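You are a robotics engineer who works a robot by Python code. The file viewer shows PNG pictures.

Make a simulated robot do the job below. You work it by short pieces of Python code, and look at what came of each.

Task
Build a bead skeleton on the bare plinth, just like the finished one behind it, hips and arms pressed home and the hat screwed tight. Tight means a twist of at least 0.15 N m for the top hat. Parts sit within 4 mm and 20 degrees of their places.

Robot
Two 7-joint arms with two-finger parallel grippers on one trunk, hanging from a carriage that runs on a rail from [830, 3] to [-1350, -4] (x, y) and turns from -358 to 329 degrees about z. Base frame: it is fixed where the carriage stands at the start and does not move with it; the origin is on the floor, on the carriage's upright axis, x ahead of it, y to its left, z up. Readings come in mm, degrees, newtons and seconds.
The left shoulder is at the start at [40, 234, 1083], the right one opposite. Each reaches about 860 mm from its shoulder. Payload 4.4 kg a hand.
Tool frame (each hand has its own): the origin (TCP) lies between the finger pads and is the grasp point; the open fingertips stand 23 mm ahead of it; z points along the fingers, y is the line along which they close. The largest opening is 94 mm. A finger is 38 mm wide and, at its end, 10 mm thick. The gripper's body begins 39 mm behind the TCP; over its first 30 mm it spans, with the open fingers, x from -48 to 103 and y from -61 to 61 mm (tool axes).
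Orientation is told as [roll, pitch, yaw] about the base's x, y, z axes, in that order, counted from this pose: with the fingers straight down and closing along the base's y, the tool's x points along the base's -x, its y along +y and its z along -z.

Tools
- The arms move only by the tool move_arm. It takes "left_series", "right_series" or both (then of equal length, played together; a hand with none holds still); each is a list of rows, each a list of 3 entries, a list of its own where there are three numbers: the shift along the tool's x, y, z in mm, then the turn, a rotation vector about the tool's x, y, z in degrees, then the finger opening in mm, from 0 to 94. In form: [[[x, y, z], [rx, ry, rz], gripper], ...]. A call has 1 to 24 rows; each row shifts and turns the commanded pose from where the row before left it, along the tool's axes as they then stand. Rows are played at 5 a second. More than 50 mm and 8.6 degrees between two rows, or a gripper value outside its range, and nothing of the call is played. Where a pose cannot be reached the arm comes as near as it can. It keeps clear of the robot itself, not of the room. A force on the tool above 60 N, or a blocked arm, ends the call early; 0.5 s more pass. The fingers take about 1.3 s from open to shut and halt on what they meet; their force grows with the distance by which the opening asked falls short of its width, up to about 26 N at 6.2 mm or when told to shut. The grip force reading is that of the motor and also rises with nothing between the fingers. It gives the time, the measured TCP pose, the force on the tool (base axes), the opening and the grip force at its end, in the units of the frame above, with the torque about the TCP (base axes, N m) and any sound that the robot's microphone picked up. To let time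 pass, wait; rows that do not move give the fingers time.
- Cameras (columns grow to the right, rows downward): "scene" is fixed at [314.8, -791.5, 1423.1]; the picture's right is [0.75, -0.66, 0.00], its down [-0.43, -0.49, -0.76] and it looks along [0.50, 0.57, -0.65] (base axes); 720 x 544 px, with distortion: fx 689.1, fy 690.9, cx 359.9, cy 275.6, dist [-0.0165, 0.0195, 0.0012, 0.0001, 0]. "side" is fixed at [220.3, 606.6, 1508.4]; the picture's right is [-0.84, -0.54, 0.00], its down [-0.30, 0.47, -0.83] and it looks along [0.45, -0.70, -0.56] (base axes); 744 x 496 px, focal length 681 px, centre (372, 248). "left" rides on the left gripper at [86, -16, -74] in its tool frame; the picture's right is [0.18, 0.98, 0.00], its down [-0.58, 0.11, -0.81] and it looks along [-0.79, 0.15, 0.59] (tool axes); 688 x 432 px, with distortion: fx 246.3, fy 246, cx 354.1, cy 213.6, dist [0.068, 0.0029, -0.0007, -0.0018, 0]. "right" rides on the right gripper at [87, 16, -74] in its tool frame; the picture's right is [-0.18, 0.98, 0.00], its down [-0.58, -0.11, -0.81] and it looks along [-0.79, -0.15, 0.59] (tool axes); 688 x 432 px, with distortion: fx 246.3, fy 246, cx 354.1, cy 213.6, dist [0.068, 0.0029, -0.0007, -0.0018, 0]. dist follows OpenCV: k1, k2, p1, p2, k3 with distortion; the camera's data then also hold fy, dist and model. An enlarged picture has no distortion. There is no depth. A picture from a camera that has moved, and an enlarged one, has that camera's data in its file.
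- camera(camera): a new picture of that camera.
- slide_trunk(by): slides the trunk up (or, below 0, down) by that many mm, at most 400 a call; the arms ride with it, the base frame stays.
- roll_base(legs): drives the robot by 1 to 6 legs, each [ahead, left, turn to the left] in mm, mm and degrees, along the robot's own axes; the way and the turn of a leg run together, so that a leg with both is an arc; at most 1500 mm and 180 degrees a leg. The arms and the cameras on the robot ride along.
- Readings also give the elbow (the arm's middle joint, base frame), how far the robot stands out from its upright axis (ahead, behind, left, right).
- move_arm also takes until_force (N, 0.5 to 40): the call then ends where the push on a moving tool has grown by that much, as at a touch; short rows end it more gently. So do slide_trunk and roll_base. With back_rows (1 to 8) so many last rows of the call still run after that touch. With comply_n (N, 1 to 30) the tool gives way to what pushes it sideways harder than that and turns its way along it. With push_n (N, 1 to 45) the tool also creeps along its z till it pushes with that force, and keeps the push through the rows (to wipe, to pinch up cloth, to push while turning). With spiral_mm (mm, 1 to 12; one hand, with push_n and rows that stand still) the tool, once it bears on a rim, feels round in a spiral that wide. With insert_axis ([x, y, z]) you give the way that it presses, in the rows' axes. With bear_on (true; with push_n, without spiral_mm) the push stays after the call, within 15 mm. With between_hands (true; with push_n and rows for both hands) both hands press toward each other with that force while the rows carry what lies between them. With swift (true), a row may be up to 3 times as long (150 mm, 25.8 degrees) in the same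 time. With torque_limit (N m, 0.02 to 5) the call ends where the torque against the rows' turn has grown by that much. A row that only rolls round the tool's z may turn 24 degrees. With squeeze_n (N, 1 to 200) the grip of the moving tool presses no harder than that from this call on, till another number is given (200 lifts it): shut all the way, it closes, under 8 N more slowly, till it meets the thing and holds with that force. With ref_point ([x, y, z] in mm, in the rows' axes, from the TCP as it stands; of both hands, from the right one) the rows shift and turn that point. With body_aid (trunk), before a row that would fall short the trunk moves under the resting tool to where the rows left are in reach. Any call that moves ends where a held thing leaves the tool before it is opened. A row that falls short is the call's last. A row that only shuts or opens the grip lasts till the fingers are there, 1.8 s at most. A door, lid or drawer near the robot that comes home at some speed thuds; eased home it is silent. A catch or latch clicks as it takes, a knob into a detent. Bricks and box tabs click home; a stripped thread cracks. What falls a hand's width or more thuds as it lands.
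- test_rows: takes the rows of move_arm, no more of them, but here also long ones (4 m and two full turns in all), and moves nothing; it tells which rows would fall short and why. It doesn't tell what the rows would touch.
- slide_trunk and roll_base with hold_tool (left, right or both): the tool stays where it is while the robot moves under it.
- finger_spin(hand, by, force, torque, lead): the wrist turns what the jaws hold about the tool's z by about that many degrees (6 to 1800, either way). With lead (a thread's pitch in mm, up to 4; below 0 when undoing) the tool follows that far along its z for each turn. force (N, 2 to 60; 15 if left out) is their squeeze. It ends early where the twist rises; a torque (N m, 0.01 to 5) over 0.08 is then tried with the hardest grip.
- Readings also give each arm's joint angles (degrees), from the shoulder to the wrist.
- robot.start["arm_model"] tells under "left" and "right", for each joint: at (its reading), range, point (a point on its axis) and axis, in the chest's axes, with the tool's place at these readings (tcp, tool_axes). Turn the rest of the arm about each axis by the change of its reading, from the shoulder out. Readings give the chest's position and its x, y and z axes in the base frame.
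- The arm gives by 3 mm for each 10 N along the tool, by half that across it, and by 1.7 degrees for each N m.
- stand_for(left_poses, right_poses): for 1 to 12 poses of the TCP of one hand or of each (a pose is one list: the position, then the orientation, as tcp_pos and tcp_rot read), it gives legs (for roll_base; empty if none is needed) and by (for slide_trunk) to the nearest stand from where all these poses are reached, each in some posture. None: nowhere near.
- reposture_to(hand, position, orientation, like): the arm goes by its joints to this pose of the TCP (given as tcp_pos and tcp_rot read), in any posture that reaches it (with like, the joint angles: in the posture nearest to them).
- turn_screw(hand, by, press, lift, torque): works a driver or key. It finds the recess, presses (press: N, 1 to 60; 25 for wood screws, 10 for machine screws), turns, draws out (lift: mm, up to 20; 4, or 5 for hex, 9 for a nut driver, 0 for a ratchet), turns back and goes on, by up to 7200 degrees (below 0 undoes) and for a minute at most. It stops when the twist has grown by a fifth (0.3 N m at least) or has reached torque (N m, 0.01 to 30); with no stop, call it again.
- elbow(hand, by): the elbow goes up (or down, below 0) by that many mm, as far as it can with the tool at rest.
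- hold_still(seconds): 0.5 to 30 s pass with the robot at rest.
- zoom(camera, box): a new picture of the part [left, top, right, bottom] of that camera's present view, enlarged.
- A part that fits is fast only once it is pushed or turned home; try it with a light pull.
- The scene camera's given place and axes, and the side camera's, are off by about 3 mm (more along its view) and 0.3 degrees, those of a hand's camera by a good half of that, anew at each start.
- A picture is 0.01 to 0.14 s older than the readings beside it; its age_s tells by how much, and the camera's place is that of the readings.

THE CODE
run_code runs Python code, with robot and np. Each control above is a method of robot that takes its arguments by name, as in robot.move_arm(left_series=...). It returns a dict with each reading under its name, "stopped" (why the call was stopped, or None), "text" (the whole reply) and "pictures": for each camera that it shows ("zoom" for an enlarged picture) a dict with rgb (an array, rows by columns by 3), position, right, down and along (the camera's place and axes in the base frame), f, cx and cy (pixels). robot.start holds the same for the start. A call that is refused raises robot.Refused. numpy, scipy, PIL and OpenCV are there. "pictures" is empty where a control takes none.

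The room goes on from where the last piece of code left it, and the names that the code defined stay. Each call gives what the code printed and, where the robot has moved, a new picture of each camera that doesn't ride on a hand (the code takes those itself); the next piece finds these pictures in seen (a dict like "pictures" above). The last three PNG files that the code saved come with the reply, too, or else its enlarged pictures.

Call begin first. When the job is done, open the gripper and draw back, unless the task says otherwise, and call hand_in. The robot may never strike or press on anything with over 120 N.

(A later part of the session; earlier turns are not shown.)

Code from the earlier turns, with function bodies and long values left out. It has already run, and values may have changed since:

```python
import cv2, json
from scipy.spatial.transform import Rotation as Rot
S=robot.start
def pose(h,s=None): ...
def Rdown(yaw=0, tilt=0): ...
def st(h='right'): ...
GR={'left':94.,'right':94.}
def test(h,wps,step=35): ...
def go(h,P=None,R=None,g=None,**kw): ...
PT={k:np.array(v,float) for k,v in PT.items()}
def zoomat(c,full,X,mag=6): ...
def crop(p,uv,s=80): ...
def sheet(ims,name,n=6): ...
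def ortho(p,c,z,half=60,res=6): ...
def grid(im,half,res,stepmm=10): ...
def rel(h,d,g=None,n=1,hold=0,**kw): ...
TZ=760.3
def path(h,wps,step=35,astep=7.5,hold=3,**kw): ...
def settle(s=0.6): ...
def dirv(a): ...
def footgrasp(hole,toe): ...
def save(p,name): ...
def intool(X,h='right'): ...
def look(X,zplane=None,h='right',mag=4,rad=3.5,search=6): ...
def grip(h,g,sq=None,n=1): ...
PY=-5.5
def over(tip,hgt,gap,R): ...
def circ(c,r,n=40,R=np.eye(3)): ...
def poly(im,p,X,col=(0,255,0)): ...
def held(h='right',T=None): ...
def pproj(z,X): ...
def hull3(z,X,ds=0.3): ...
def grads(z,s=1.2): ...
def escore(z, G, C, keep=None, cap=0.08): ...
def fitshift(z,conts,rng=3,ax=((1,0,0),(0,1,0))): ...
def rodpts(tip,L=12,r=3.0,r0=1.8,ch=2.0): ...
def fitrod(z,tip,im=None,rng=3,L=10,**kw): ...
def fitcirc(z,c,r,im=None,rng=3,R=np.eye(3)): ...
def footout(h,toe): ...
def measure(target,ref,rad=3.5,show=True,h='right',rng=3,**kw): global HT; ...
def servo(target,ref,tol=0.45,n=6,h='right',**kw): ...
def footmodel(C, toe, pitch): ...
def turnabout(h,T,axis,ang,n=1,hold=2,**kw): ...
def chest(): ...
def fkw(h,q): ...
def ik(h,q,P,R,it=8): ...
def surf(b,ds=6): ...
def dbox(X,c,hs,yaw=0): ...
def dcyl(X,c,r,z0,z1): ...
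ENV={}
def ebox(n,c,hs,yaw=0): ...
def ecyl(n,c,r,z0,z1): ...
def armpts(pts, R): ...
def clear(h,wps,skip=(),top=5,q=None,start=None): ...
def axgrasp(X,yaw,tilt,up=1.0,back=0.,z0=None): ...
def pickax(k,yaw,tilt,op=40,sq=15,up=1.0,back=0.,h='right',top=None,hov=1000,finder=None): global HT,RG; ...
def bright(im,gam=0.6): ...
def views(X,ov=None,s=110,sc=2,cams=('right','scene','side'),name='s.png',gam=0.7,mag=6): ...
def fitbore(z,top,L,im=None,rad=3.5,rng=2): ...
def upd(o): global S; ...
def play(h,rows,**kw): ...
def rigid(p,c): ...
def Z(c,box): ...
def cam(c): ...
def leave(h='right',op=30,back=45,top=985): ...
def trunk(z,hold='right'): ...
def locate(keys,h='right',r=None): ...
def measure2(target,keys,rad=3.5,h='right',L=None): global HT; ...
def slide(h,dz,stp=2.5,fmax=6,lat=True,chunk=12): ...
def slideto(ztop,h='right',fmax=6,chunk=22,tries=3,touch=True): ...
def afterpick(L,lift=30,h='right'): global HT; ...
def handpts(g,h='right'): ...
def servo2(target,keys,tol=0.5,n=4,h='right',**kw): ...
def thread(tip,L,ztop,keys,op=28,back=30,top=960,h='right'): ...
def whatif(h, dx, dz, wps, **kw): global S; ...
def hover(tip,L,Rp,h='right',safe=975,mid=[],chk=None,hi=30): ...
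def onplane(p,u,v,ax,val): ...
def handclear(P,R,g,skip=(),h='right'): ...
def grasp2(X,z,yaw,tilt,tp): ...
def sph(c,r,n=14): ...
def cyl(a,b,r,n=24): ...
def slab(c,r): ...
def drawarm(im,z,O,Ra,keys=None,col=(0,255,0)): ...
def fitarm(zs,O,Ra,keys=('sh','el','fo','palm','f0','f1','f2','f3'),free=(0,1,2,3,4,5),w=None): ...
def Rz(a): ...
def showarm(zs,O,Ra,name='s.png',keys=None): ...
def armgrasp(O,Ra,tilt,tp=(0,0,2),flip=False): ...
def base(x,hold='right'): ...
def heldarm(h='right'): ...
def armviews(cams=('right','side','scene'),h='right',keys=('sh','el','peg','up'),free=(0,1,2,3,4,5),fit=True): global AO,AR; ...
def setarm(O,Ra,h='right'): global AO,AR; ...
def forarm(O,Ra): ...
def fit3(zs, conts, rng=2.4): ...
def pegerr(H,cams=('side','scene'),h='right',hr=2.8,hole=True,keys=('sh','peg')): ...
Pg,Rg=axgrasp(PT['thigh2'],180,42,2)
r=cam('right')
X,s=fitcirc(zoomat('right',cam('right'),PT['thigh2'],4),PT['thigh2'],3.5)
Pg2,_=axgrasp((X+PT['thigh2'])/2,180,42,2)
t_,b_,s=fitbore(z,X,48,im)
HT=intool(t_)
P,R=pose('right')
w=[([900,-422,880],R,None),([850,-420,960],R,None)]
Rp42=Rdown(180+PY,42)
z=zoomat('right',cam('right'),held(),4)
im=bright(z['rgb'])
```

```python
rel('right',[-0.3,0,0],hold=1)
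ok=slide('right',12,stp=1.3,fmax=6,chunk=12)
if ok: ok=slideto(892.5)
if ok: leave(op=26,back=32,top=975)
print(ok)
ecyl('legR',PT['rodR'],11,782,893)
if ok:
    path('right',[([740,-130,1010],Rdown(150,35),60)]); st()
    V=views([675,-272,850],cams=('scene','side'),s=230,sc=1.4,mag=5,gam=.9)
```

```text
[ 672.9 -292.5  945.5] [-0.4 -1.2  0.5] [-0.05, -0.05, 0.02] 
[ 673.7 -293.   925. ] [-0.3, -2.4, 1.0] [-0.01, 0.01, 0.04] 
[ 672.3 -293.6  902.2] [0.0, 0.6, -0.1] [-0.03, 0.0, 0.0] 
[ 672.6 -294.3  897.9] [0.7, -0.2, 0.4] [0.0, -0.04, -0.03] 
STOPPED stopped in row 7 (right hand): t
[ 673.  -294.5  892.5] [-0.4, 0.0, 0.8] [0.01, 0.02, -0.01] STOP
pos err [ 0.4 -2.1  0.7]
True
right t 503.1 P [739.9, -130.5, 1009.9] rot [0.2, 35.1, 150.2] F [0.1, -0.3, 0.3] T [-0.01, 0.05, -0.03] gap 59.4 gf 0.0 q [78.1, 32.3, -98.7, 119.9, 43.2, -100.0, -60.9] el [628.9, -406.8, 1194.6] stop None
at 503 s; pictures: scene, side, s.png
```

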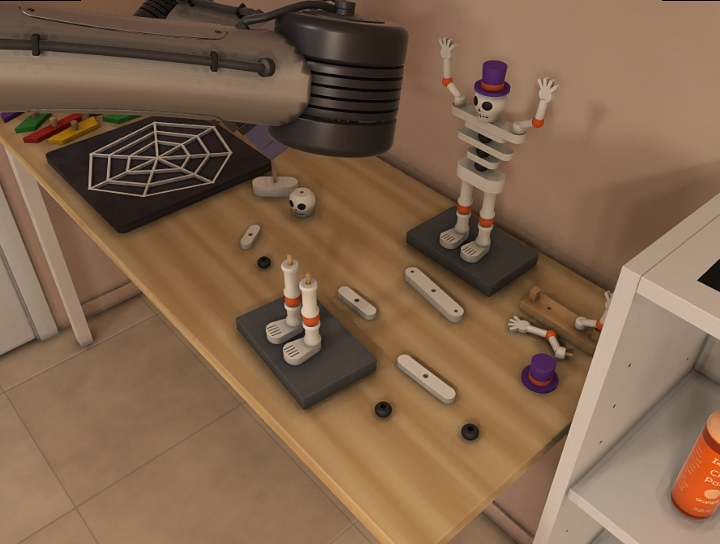

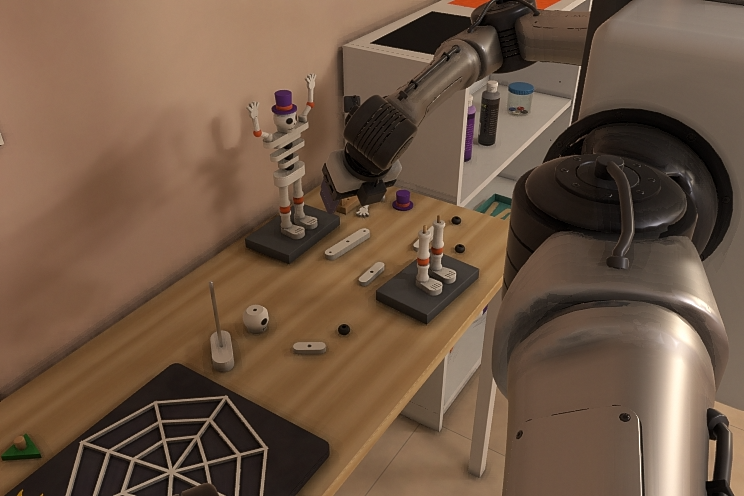

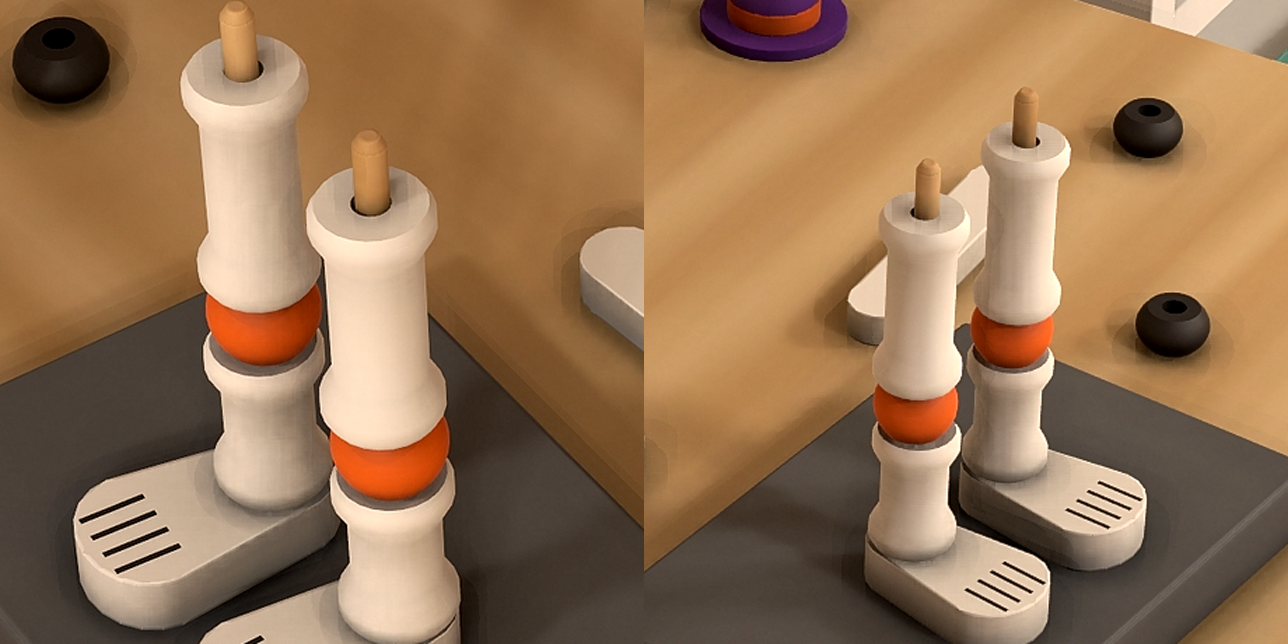

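```python
fsn=cam('scene'); fs=cam('side')
zA=zoomat('scene',fsn,[675,-272,890],6); zB=zoomat('side',fs,[675,-272,890],6)
for k in('rodL','rodR'):
    conts=[]
    for z in(zA,zB):
        C=hull3(z,rodpts(PT[k],10),0.2); conts.append([(C,C[:,2]>PT[k][2]-2.2,1),(C,(C[:,2]<=PT[k][2]-2.2)&(C[:,2]>PT[k][2]-9.8),1)])
    d=fit3([zA,zB],conts,2); print(k,d); PT[k]=PT[k]+d*[1,1,0]
MID=(PT['rodL']+PT['rodR'])/2; d=PT['rodL']-PT['rodR']; PY=np.degrees(np.arctan2(-d[0],d[1])); print(MID,np.linalg.norm(d),PY)
def footyaw():
    zf=zoomat('scene',cam('scene'),[655,-270,794],6); G=grads(zf); out=[]
    for k in('rodL','rodR'):
        best=[]
        for a in np.arange(150,200,0.5):
            o=footout(np.array([*PT[k][:2],TZ+34]),a); C=np.vstack([np.linspace(p,q,6,endpoint=False) for p,q in zip(o[:-1],o[1:])]); kp=(C-PT[k])@dirv(a)>14
            best.append((escore(zf,G,C,kp),a))
        out.append(max(best)[1]-180-PY)
    return out,zf
fy,zf=footyaw(); print('feet off by',fy)
def stad(c,hl,r,yaw,n=20):
    a=np.radians(np.linspace(-90,90,n)); X=np.vstack([np.stack([hl-r+r*np.cos(a),r*np.sin(a),0*a],1),np.stack([-(hl-r)-r*np.cos(a),-r*np.sin(a),0*a],1)]); X=np.vstack([X,X[:1]])
    X=np.vstack([np.linspace(p,q,max(1,int(np.linalg.norm(q-p)/0.7)),endpoint=False) for p,q in zip(X[:-1],X[1:])]); return X@Rz(yaw).T+np.array(c)
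def fitstad(zs,c,hl,r,yaw,rng=2.5,yr=6,keep=None,size=False,fz=False):
    from scipy.optimize import minimize
    c=np.array(c,float); x=np.zeros(6); base=stad([0,0,0],hl,r,0); free=[0,1,3]+([4,5] if size else [])+([2] if fz else [])
    def cont(v):
        B=base.copy(); B[:,0]*=1+v[4]/hl; B[:,1]*=1+v[5]/r; return B@Rz(yaw+v[3]).T+c+v[:3]
    kp=None if keep is None else keep(base)
    for sig in(4,2,1.2):
        Gs=[grads(z,sig) for z in zs]
        def f(y):
            v=x.copy(); v[free]=y; return -sum(escore(z,G,cont(v),kp) for z,G in zip(zs,Gs))
        y0=x[free]; x[free]=minimize(f,y0,method='Nelder-Mead',options=dict(initial_simplex=np.vstack([y0,y0+np.eye(len(free))*sig/3]),xatol=.02,fatol=1e-5)).x
    return c+x[:3],yaw+x[3],hl+x[4],r+x[5]
zh=[zoomat('scene',fsn,PT['hips'],6),zoomat('side',fs,PT['hips'],6)]
ch,yh,hl,rh=fitstad(zh,[*PT['hips'][:2],TZ+20],38,15,-43,size=True,fz=True); print(ch,yh,hl,rh)
ims=[grid(ortho(zf,[660,-270],TZ+34,50,4.4),50,4.4)]
for z in zh:
    im=z['rgb'].copy(); poly(im,z,stad(ch,hl,rh,yh)); ims.append(cv2.resize(crop({'rgb':im},pproj(z,ch),150),(440,440)))
sheet(ims,'s.png',3)
```

```text
rodL [-0.1 -0.3 -0. ]
rodR [-0.  -0.2 -0. ]
[ 674.57 -271.72  907.48] 42.01941920597324 -5.38672290603721
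feet off by [np.float64(-8.11327709396279), np.float64(-4.11327709396279)]
[865.8   57.68 780.26] -42.003139593738155 38.60204191559181 16.052624559356236
at 503 s; pictures: s.png
```

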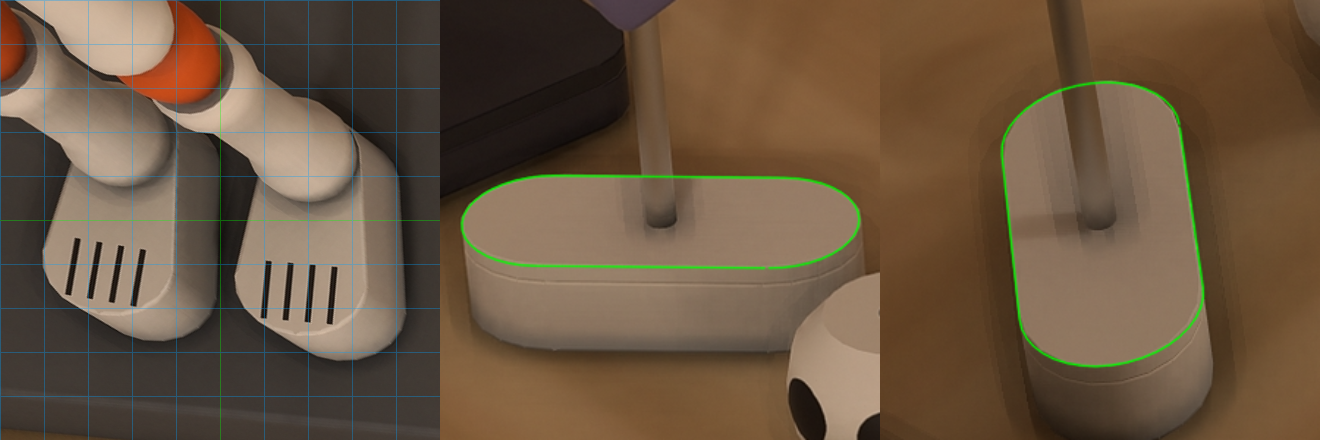

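```python
PT['hips']=ch; sp=np.array([ch[0],ch[1],907.2])
zsA=zoomat('side',fs,sp,6); zsB=zoomat('scene',fsn,sp,6)
trunk(1215)
Rg=Rdown(48); Pg=np.array([ch[0],ch[1],873.])
w=[([800,-20,990],Rdown(80,10),24),(Pg+[0,0,75],Rg,24)]
res=clear('right',w+[(Pg,Rg,24)],skip=('spine',)); print(test('right',w+[(Pg,Rg,24)]))
path('right',w); st()
r=cam('right'); z=zoomat('right',r,sp,6); im=bright(z['rgb']); tip,s=fitrod(z,sp,im); print(tip-sp,s); save(im,'z.png'); save(r,'r.png')
sheet([cv2.resize(bright(crop(z_,pproj(z_,sp),60)),None,fx=4,fy=4,interpolation=cv2.INTER_CUBIC) for z_ in(zsA,zsB)],'s.png')
```

```text
chest [261.3, 1.9, 1215.4]
ikerr 0.3 q [ 64.  -4. -71.  51.  57. -88.   3.] el [ 640. -178. 1060.] [('body/spine', 4), ('finger/skull', 58), ('cam/spine', 66), ('finger/hips', 70), ('finger/web', 73)]
every row is in reach
pos err [ 2.4  -1.02  1.2 ]
right t 508.9 P [863.4, 58.7, 946.8] rot [0.1, -0.1, 48.1] F [0.3, -0.3, -0.2] T [-0.02, -0.02, -0.01] gap 23.8 gf 0.1 q [74.3, -0.1, -80.8, 58.3, 72.0, -89.2, 9.4] el [662.9, -198.8, 1122.7] stop None
[-1.   -0.25  0.  ] 0.5634005747114598
at 509 s; pictures: scene, side, z.png, r.png, s.png
```

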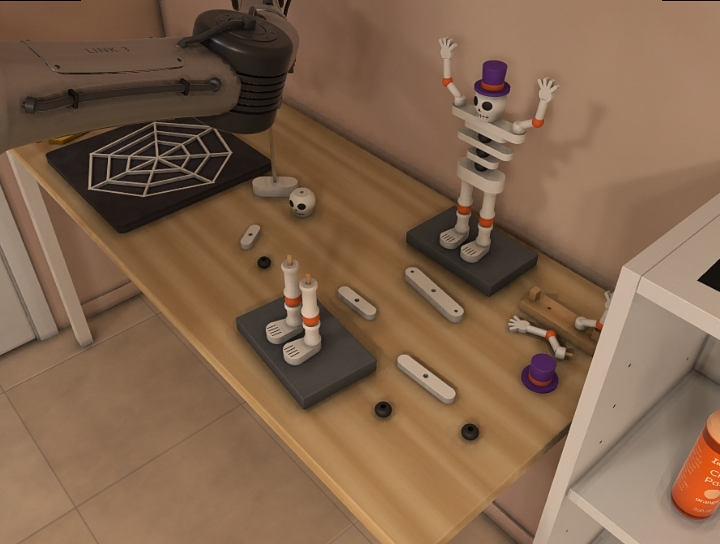

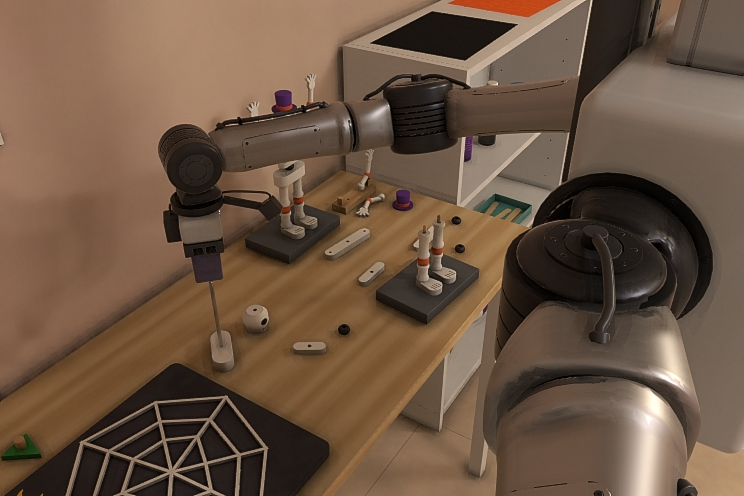

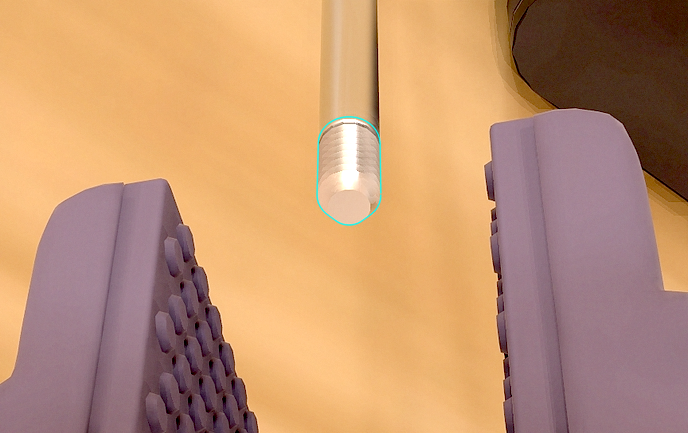

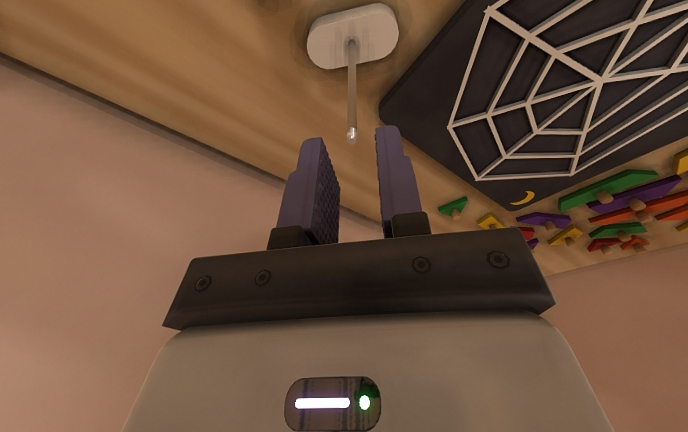

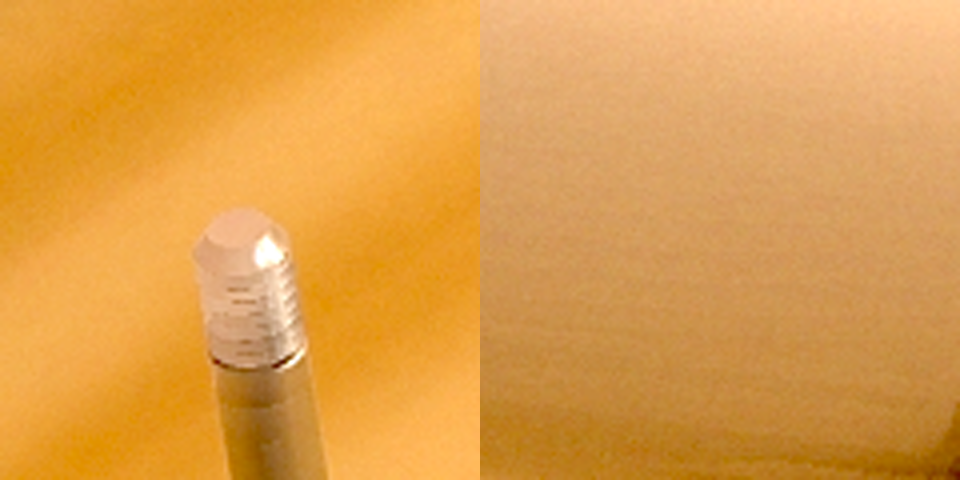

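```python
Pg[:2]=(tip[:2]+sp[:2])/2
go('right',Pg+[0,0,14],Rg,step=8); st()
z=zoomat('right',cam('right'),PT['hips'],3); c_,y_,_,_=fitstad([z],PT['hips'],38.5,16,-42); print(c_-PT['hips'],y_)
Pg[:2]=c_[:2]; go('right',Pg,Rg,step=2,until_force=3); settle(); st()
grip('right',0,200,3); st()
z=zoomat('right',cam('right'),PT['hips'],3); c_,y_,_,_=fitstad([z],PT['hips'],38.5,16,-42); print(c_-PT['hips'],y_)
HT=intool(c_); HYAW=y_-S['right_tcp_rot'][2]; print(HT,HYAW)
P,R=pose('right'); go('right',P+[0,0,40],step=8); st()
for k in('hips','spine'): ENV.pop(k)
z=zoomat('right',cam('right'),held(),3); c_,y_,_,_=fitstad([z],held(),38.5,16,-42); print(intool(c_),y_-S['right_tcp_rot'][2]); im=z['rgb'].copy(); poly(im,z,stad(c_,38.5,16,y_)); save(im,'z.png')
```

```text
right t 511.2 P [865.2, 56.3, 886.6] rot [0.1, -0.1, 48.3] F [-0.3, -0.6, -0.2] T [0.0, 0.0, -0.03] gap 23.8 gf 0.1 q [69.6, -1.9, -82.2, 52.5, 68.9, -84.0, 6.2] el [653.3, -191.4, 1094.2] stop None
[-1.34 -1.39  0.  ] -42.03011138401568
pos err [-1.44 -1.21 -0.7 ]
right t 513.5 P [865.8, 57.7, 873.8] rot [0.0, 0.3, 47.9] F [0.6, -0.5, -0.1] T [0.04, 0.0, 0.0] gap 23.8 gf 0.1 q [68.7, -2.7, -82.5, 50.6, 68.4, -83.2, 5.7] el [651.4, -181.7, 1087.2] stop None
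right t 514.9 P [865.8, 57.6, 873.7] rot [0.1, 0.2, 47.9] F [0.7, -1.1, 0.4] T [0.01, -0.01, 0.0] gap 5.7 gf 26.3 q [68.8, -2.7, -82.5, 50.6, 68.3, -83.2, 5.7] el [651.4, -181.7, 1087.2] stop None
[-1.05 -0.92  0.  ] -42.098515922916455
[ 1.    0.05 93.45] -89.99851592291645
right t 516.6 P [865.4, 56.5, 914.7] rot [0.2, 0.2, 47.9] F [0.3, 0.5, -0.7] T [-0.03, 0.01, 0.0] gap 5.7 gf 25.9 q [71.3, -1.1, -80.6, 55.2, 69.4, -87.3, 7.7] el [654.9, -192.7, 1104.9] stop None
[ 0.73  0.04 93.45] -89.48422873875623
at 517 s; pictures: scene, side, z.png
```

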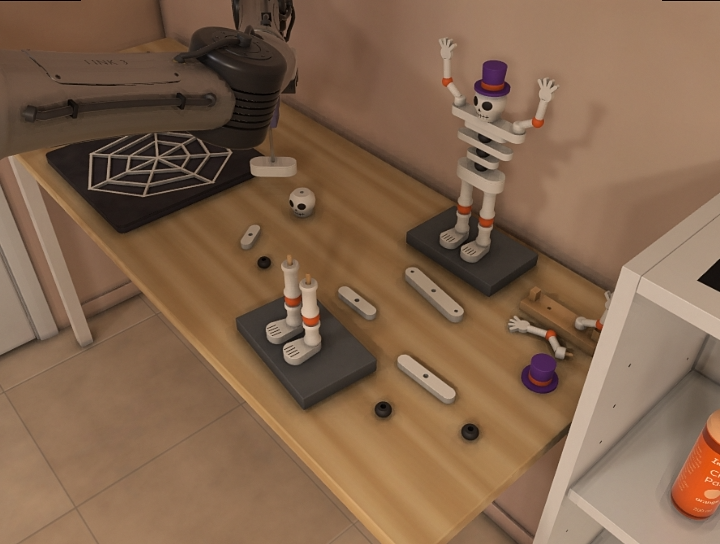

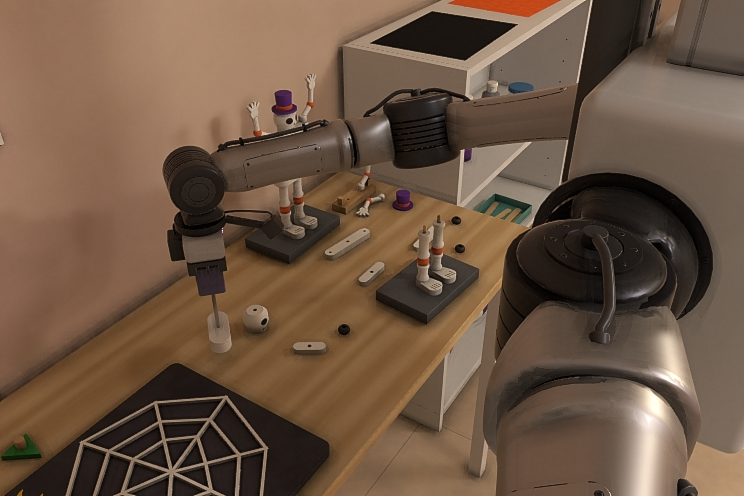

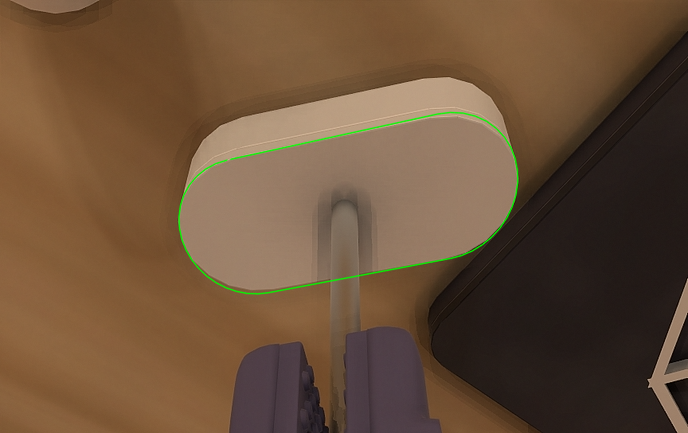

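```python
P,R=pose('right'); w=[([P[0],P[1],980],R,None),([760,-130,1070],Rdown(25),None)]
clear('right',w); path('right',w,step=25); trunk(1380); st()
Rh=Rdown(PY-0.4)
w=[(over(MID,20,35,Rh),Rh,None),(over(MID,20,12,Rh),Rh,None)]
clear('right',w); print(test('right',w)); path('right',w,step=15); st()
def hipsfit(show=True,cams=('scene','side')):
    c=held(); yaw=S['right_tcp_rot'][2]+90.4
    zs=[zoomat(k,cam(k),(c+MID)/2,6) for k in cams]
    c2,y2,_,_=fitstad(zs,c,38.5,16,yaw,fz=True); ims=[]
    for z in zs:
        im=bright(z['rgb'],.9); poly(im,z,stad(c2,38.5,16,y2)); poly(im,z,stad(c2-[0,0,20],38.5,16,y2),(255,255,0))
        for k in('rodL','rodR'): poly(im,z,hull3(z,rodpts(PT[k],10)),(0,255,255))
        ims.append(cv2.resize(crop({'rgb':im},pproj(z,(c+MID)/2),170),None,fx=1.9,fy=1.9))
    sheet(ims,'s.png'); e=MID-c2; print('off',c2-c,'ERR',e,'yaw err',PY+90-y2); return e,PY+90-y2
e,ey=hipsfit()
```

```text
ikerr 0.3 q [  76.   34.  -69.  107.   82. -105.   45.] el [ 625. -416. 1150.] [('finger/skull', 113), ('elbow/rodL', 122), ('finger/web', 131), ('elbow/legL', 133), ('elbow/rodR', 134)]
pos err [ 2.3 -0.9 -1.2]
chest [261.9, 0.8, 1377.8]
right t 523.6 P [757.0, -128.5, 1071.1] rot [-0.3, -0.3, 24.7] F [0.2, 0.1, -0.5] T [0.01, 0.0, 0.01] gap 5.7 gf 26.2 q [68.1, 34.3, -84.4, 102.4, 70.5, -87.2, 43.2] el [609.0, -417.6, 1259.7] stop None
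ikerr 0.3 q [ 58.  58. -83. 118.  66. -80.  66.] el [ 496. -535. 1264.] [('finger/rodR', 103), ('finger/rodL', 103), ('finger/legL', 117), ('finger/legR', 117), ('body/rodL', 164)]
every row is in reach
right t 527.1 P [677.3, -272.3, 1032.6] rot [0.0, 0.4, -5.8] F [0.7, -0.4, -0.9] T [0.03, -0.02, 0.01] gap 5.7 gf 26.3 q [58.4, 58.0, -82.9, 117.1, 66.3, -80.4, 66.0] el [496.5, -532.5, 1263.2] stop None
off [ 2.76  1.21 -1.38] ERR [ -3.85  -0.85 -30.29] yaw err 0.8212800046217836
at 527 s; pictures: scene, side, s.png
```

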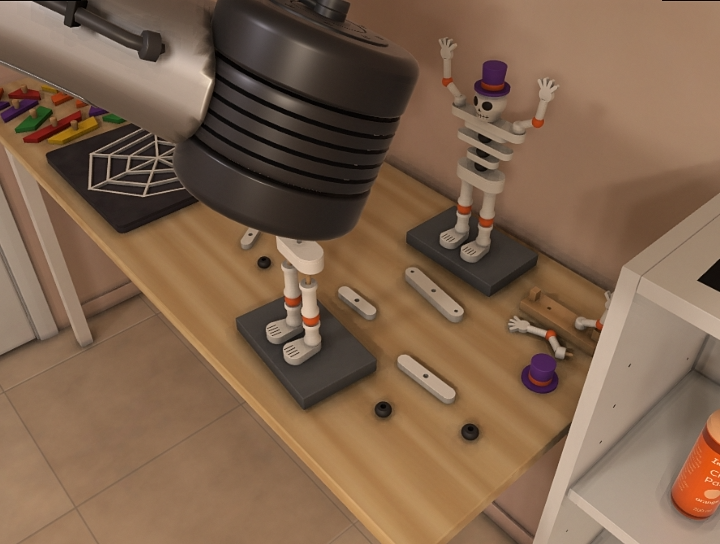

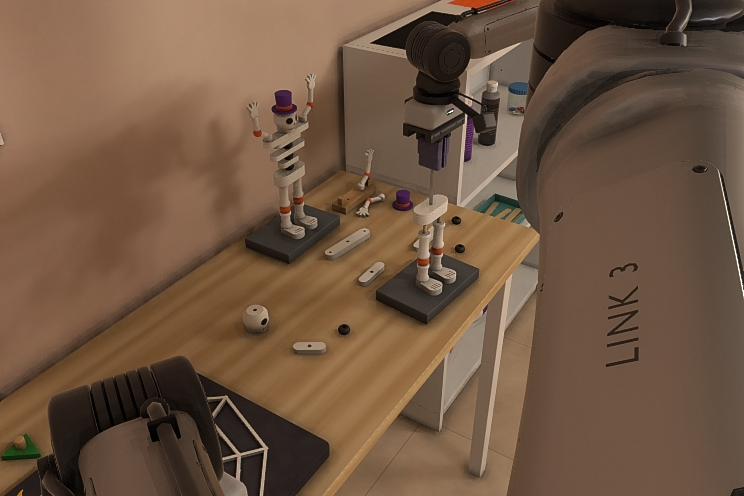

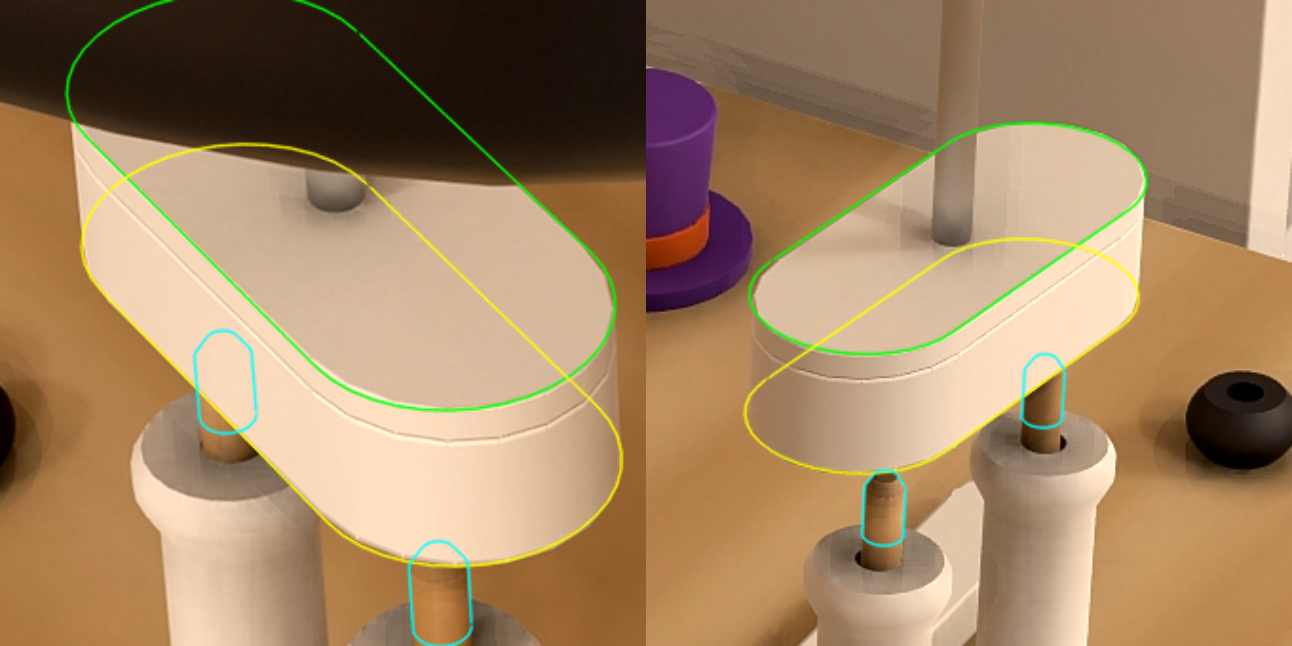

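```python
z=zoomat('right',cam('right'),held(),3); c_,y_,_,_=fitstad([z],held(),38.5,16,84.6); print(intool(c_),y_-S['right_tcp_rot'][2]); im=z['rgb'].copy(); poly(im,z,stad(c_,38.5,16,y_)); save(im,'z.png')
print(locate(['ribM','ribL','shC']))
c2=MID-e; zz=zoomat('side',cam('side'),c2+[0,0,35],6)
for hgt in (10,55):
    X=np.vstack([circ(c2+[0,0,hgt-8],3),circ(c2+[0,0,hgt+8],3)]); C=hull3(zz,X,.3); kp=np.abs(C[:,2]-c2[2]-hgt)<7.5
    print(hgt,fitshift(zz,[(C,kp,1)],3,ax=(zz['right'],[0,0,1e-6])))
```

```text
[ 1.16  0.13 93.45] 89.79920975425281
weak ribM 0.03997427552316524
weak shC 0.09365857436118756
  locate [-1.94 -1.3  -0.29] [('ribL', 0.08)]
[-1.94 -1.3  -0.29]
10 (array([-0.13, -0.08, -0.  ]), np.float64(0.3634700831243937))
55 (array([-0.04, -0.03, -0.  ]), np.float64(0.210917265392872))
at 527 s; pictures: z.png
```

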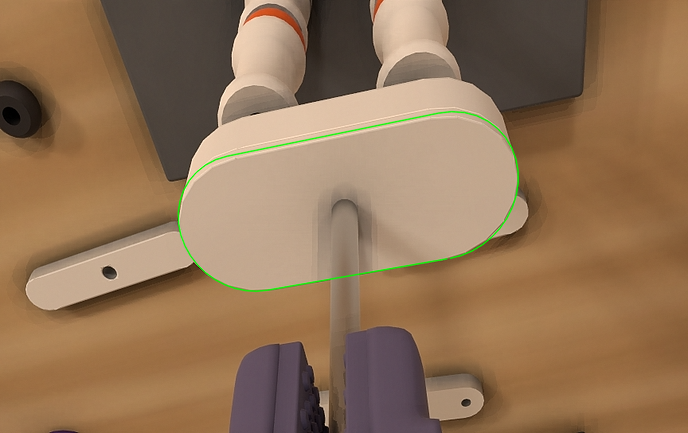

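```python
def relturn(h,d,yaw=0,T=None,hold=3):
    P,R=pose(h); g=float(GR[h]); rv=R.T@np.array([0,0,float(yaw)]); T=np.zeros(3) if T is None else np.array(T)
    sh=R.T@np.array(d,float)+T-Rot.from_rotvec(rv,degrees=True).as_matrix()@T
    return play(h,[[sh.tolist(),rv.tolist(),g]]+[[[0,0,0],[0,0,0],g]]*hold)
HT=intool(c2)
relturn('right',[e[0],e[1],-3],0.8*ey,HT); relturn('right',[0,0,-3.5])
for i in range(5):
    e,ey=hipsfit()
    if np.linalg.norm(e[:2])<0.45 and abs(ey)<0.6: break
    relturn('right',[.6*e[0],.6*e[1],0],.6*ey if abs(ey)>.4 else 0,HT)
st()
```

```text
off [-1.48 -1.09  1.01] ERR [  0.89   0.6  -24.4 ] yaw err 0.35557164121703977
off [-1.45 -0.97  1.13] ERR [  0.86   0.49 -24.53] yaw err 0.16636997114154894
off [-0.79  0.17  0.97] ERR [  0.1   -0.25 -24.26] yaw err 0.34538213372574944
right t 530.7 P [674.0, -272.9, 1025.6] rot [-0.1, 0.3, -5.2] F [0.2, 0.0, 0.1] T [0.0, 0.01, 0.01] gap 5.7 gf 26.2 q [57.6, 58.2, -83.2, 117.3, 65.5, -79.7, 65.8] el [494.3, -533.5, 1264.7] stop None
at 531 s; pictures: scene, side, s.png
```

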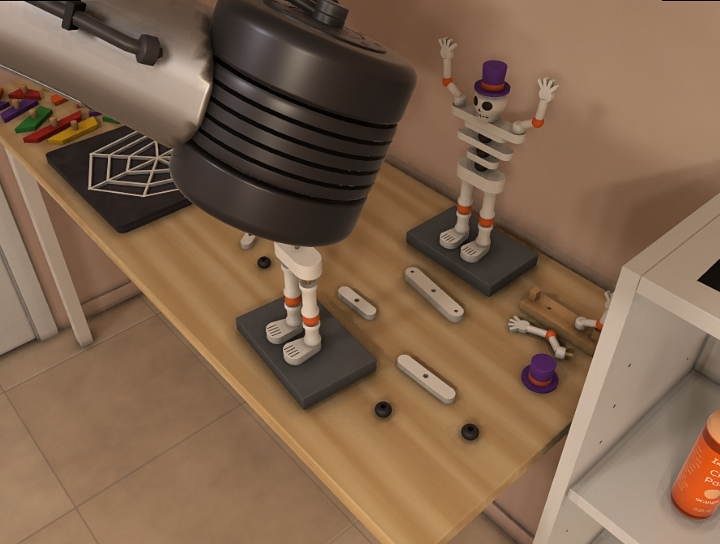

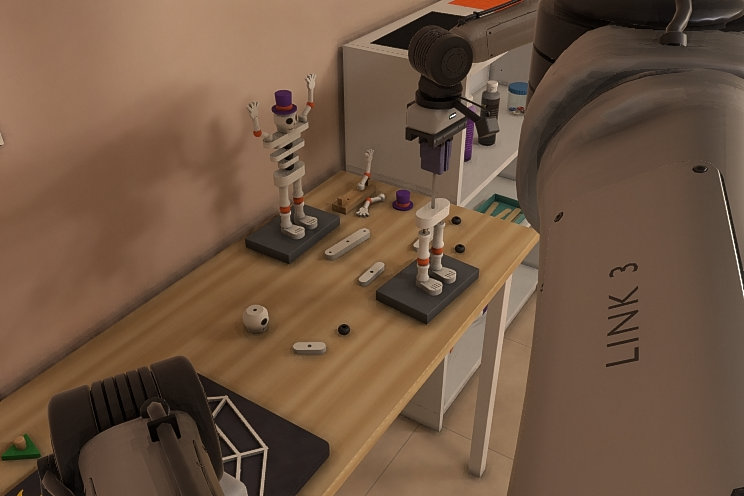

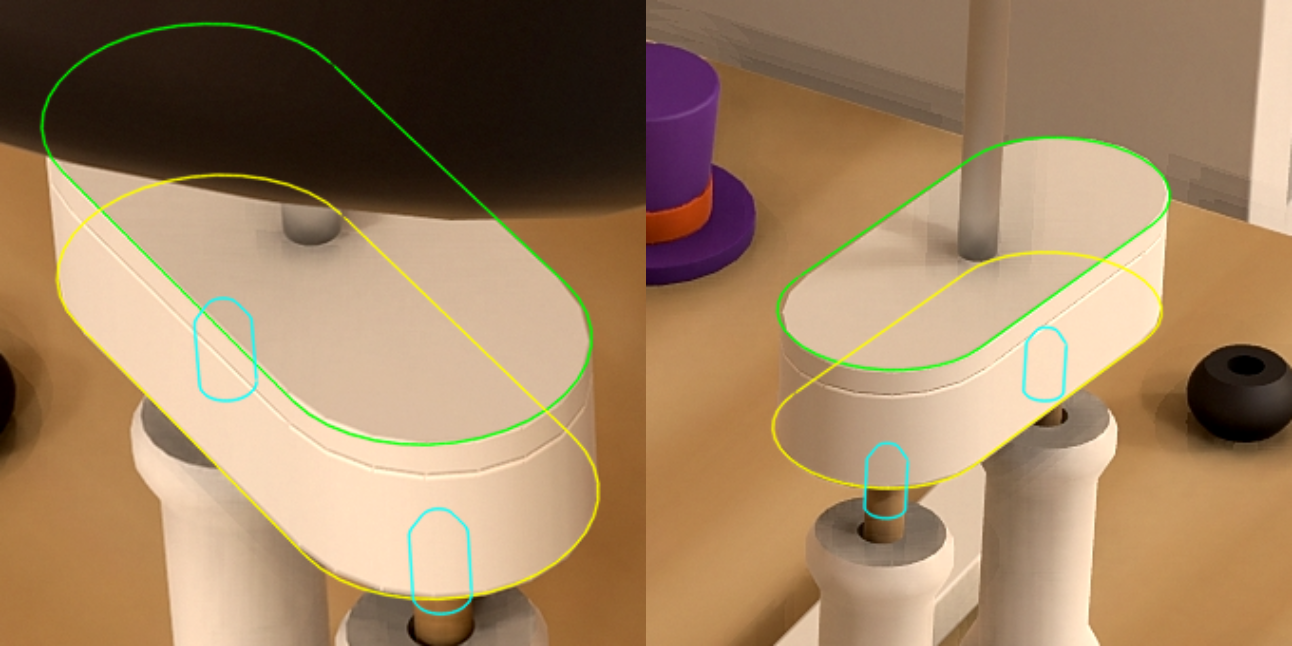

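```python
o=rel('right',[0,0,-21],n=16,until_force=6); settle(); st()
e,ey=hipsfit(); print('hips top z',MID[2]-e[2])
```

```text
>> heard: snap
STOPPED stopped in row 16 (right hand): 
right t 535.2 P [674.0, -272.1, 1008.9] rot [0.0, 0.3, -5.2] F [0.2, -0.6, 0.9] T [0.01, -0.06, 0.01] gap 5.7 gf 26.5 q [56.0, 57.5, -83.7, 115.6, 63.8, -78.0, 65.4] el [494.5, -532.0, 1252.4] stop None
off [-0.63 -0.82 -0.17] ERR [-0.08 -0.22 -6.42] yaw err 0.189887154803543
hips top z 913.9062580550348
at 535 s; pictures: scene, side, s.png
```

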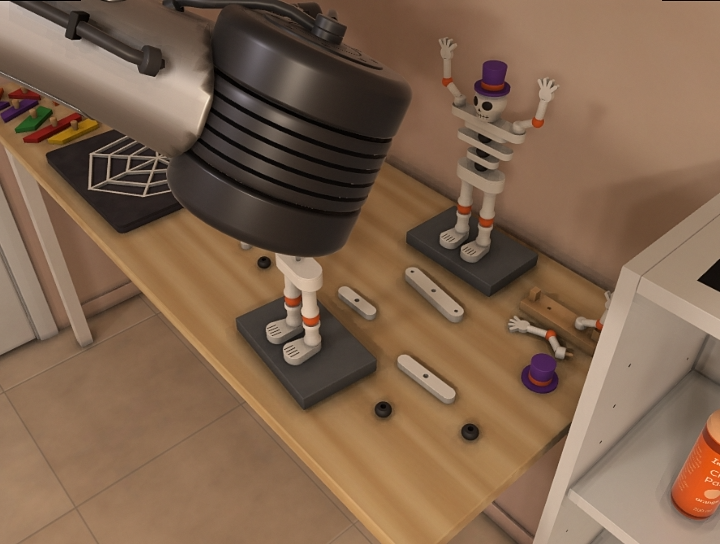

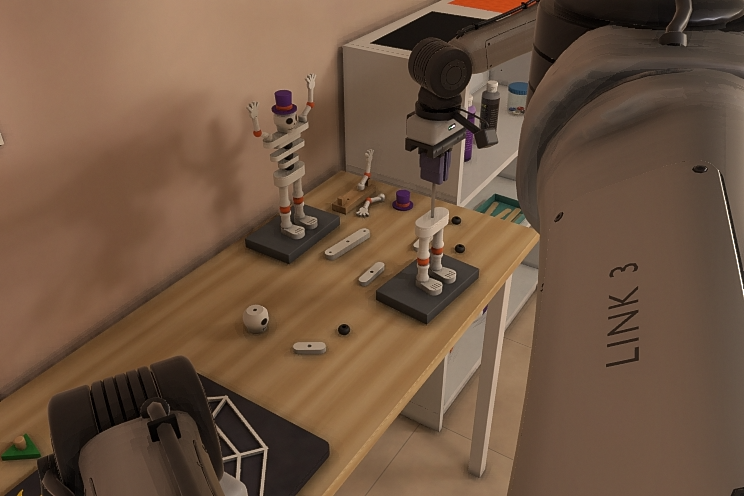

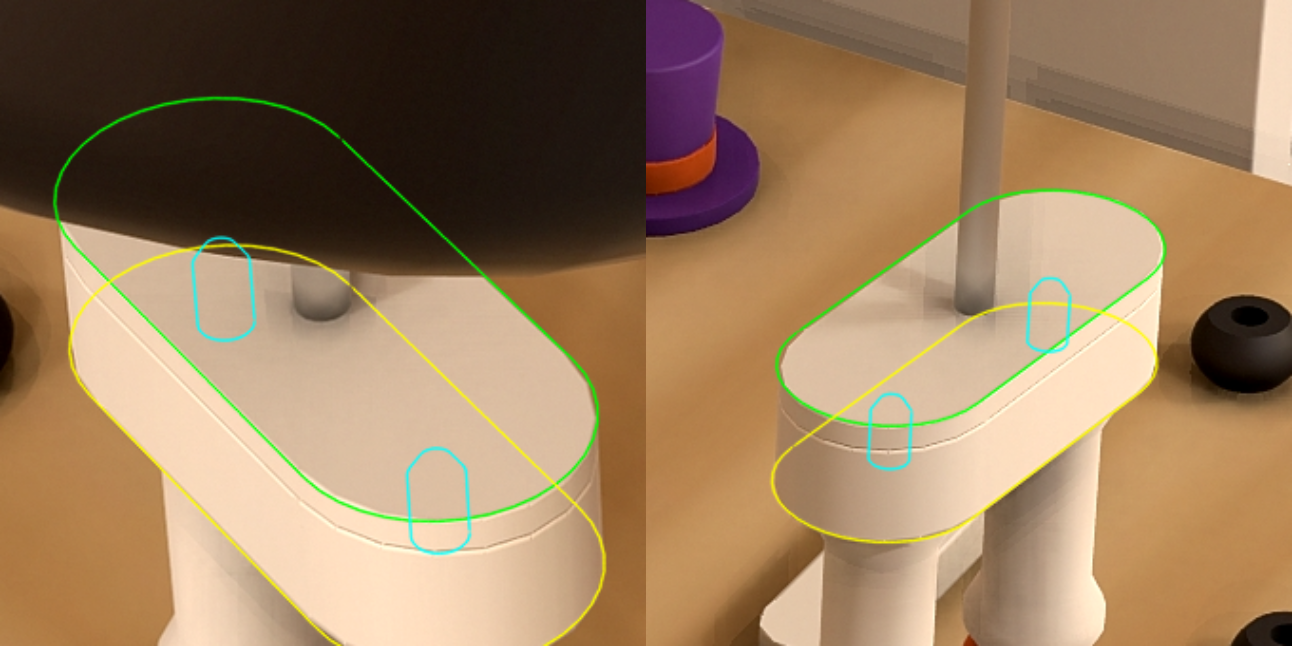

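```python
mc=np.array([988.0,-279.5,913.5]); zm=[zoomat(k,cam(k),mc,6) for k in('scene','side')]
print('model hips',fitstad(zm,mc,38.5,16,90,fz=True,keep=lambda B:(np.abs(B[:,0])>20)|(B[:,1]>0)))
o=rel('right',[0,0,-10],n=12,until_force=20); st()
e,ey=hipsfit(); print('hips top z',MID[2]-e[2])
settle(); st()
for i in range(5):
    rel('right',[0,0,0.8],hold=3); print(S['right_tcp_pos'],S['right_wrist_force'])
    if S['right_wrist_force'][2]<-4: break
e,ey=hipsfit(); print('hips top z',MID[2]-e[2])
```

```text
model hips (array([ 988.01, -279.29,  914.03]), np.float64(90.10902326586861), np.float64(38.5), np.float64(16.0))
right t 537.8 P [675.5, -272.0, 1005.9] rot [0.1, 0.2, -5.1] F [-3.0, 2.2, 15.7] T [-0.02, -0.02, -0.01] gap 5.4 gf 25.7 q [55.6, 57.3, -83.7, 115.3, 63.5, -77.6, 65.2] el [491.8, -526.3, 1248.5] stop None
off [-2.25 -1.06  2.81] ERR [-0.13 -0.24 -6.41] yaw err 0.3147861718035472
hips top z 913.8879649571171
right t 538.4 P [675.5, -272.0, 1005.9] rot [0.1, 0.2, -5.1] F [-2.4, 1.6, 16.2] T [0.02, 0.06, 0.01] gap 5.3 gf 26.2 q [55.6, 57.3, -83.7, 115.3, 63.5, -77.6, 65.2] el [491.8, -526.3, 1248.5] stop None
[675.6, -272.0, 1005.9] [-2.8, 1.7, 15.4]
[675.7, -272.0, 1005.9] [-2.2, 1.8, 12.3]
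[675.7, -271.9, 1005.9] [-3.4, 0.4, 9.3]
[675.7, -271.9, 1005.9] [0.5, 0.1, 6.6]
[675.7, -271.9, 1005.9] [0.7, -0.4, 6.5]
off [-2.31 -1.01  2.84] ERR [-0.1  -0.24 -6.43] yaw err 0.21231680388868313
hips top z 913.9130756775094
at 543 s; pictures: scene, side, s.png
```

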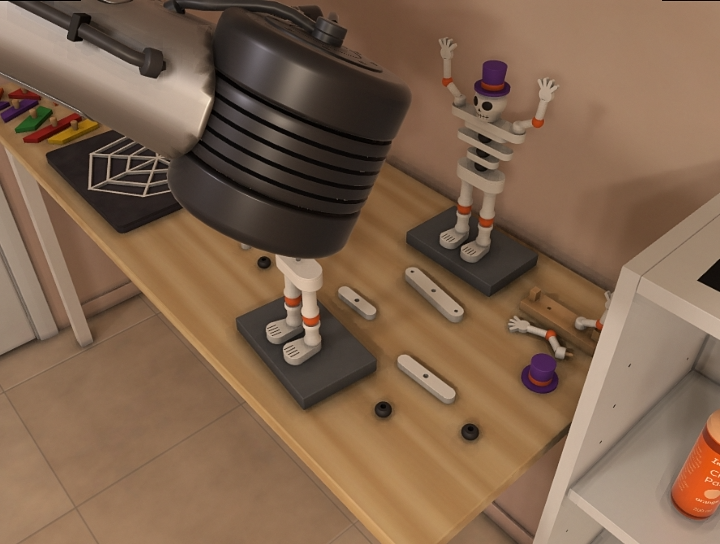

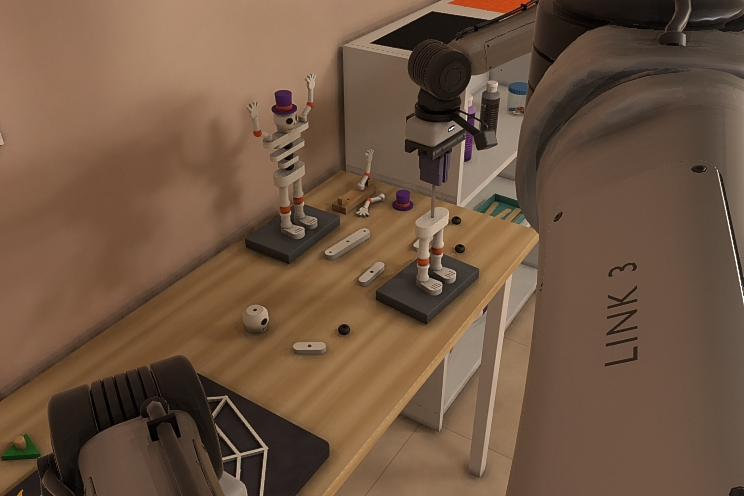

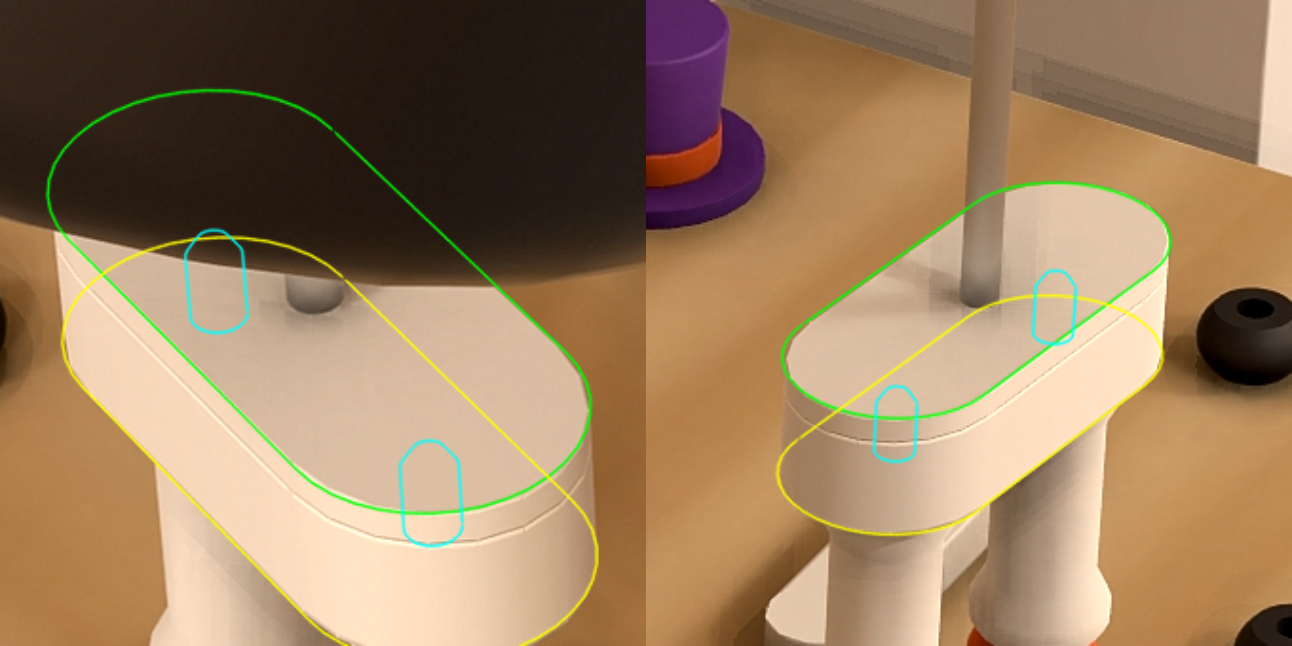

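```python
for i in range(10):
    rel('right',[0,0,0.8],hold=3); print(S['right_tcp_pos'],S['right_wrist_force'])
    if S['right_wrist_force'][2]<-3.5: break
e,ey=hipsfit(); print('hips top z',MID[2]-e[2])
rel('right',[0,0,-1.2],hold=2); print(S['right_wrist_force'])
grip('right',30,None,2); P,R=pose('right'); go('right',[P[0],P[1],1090],step=12); st()
SP=np.array([MID[0]-e[0],MID[1]-e[1],913.9+127]); print(SP)
```

```text
[675.7, -272.0, 1005.9] [2.0, 0.9, 3.9]
[675.7, -271.9, 1005.9] [0.9, 0.2, 4.1]
[675.6, -272.0, 1005.9] [2.3, -0.7, 1.3]
[675.4, -271.9, 1005.9] [2.3, 0.8, 0.2]
[675.4, -271.9, 1005.9] [2.7, 0.8, 0.4]
[675.1, -272.0, 1006.0] [2.5, 1.5, -3.6]
off [-2.28 -0.87  2.87] ERR [ 0.31 -0.26 -6.57] yaw err 0.0004814095081542291
hips top z 914.0471940420084
[2.2, 1.6, -2.6]
right t 552.5 P [674.5, -272.8, 1089.9] rot [0.0, 0.2, -5.2] F [-0.1, -0.3, -1.1] T [0.04, 0.02, 0.0] gap 30.3 gf 0.2 q [61.9, 60.3, -78.4, 122.3, 71.7, -86.5, 66.6] el [495.7, -544.8, 1284.4] stop None
[ 674.26 -271.46 1040.9 ]
at 553 s; pictures: scene, side, s.png
```

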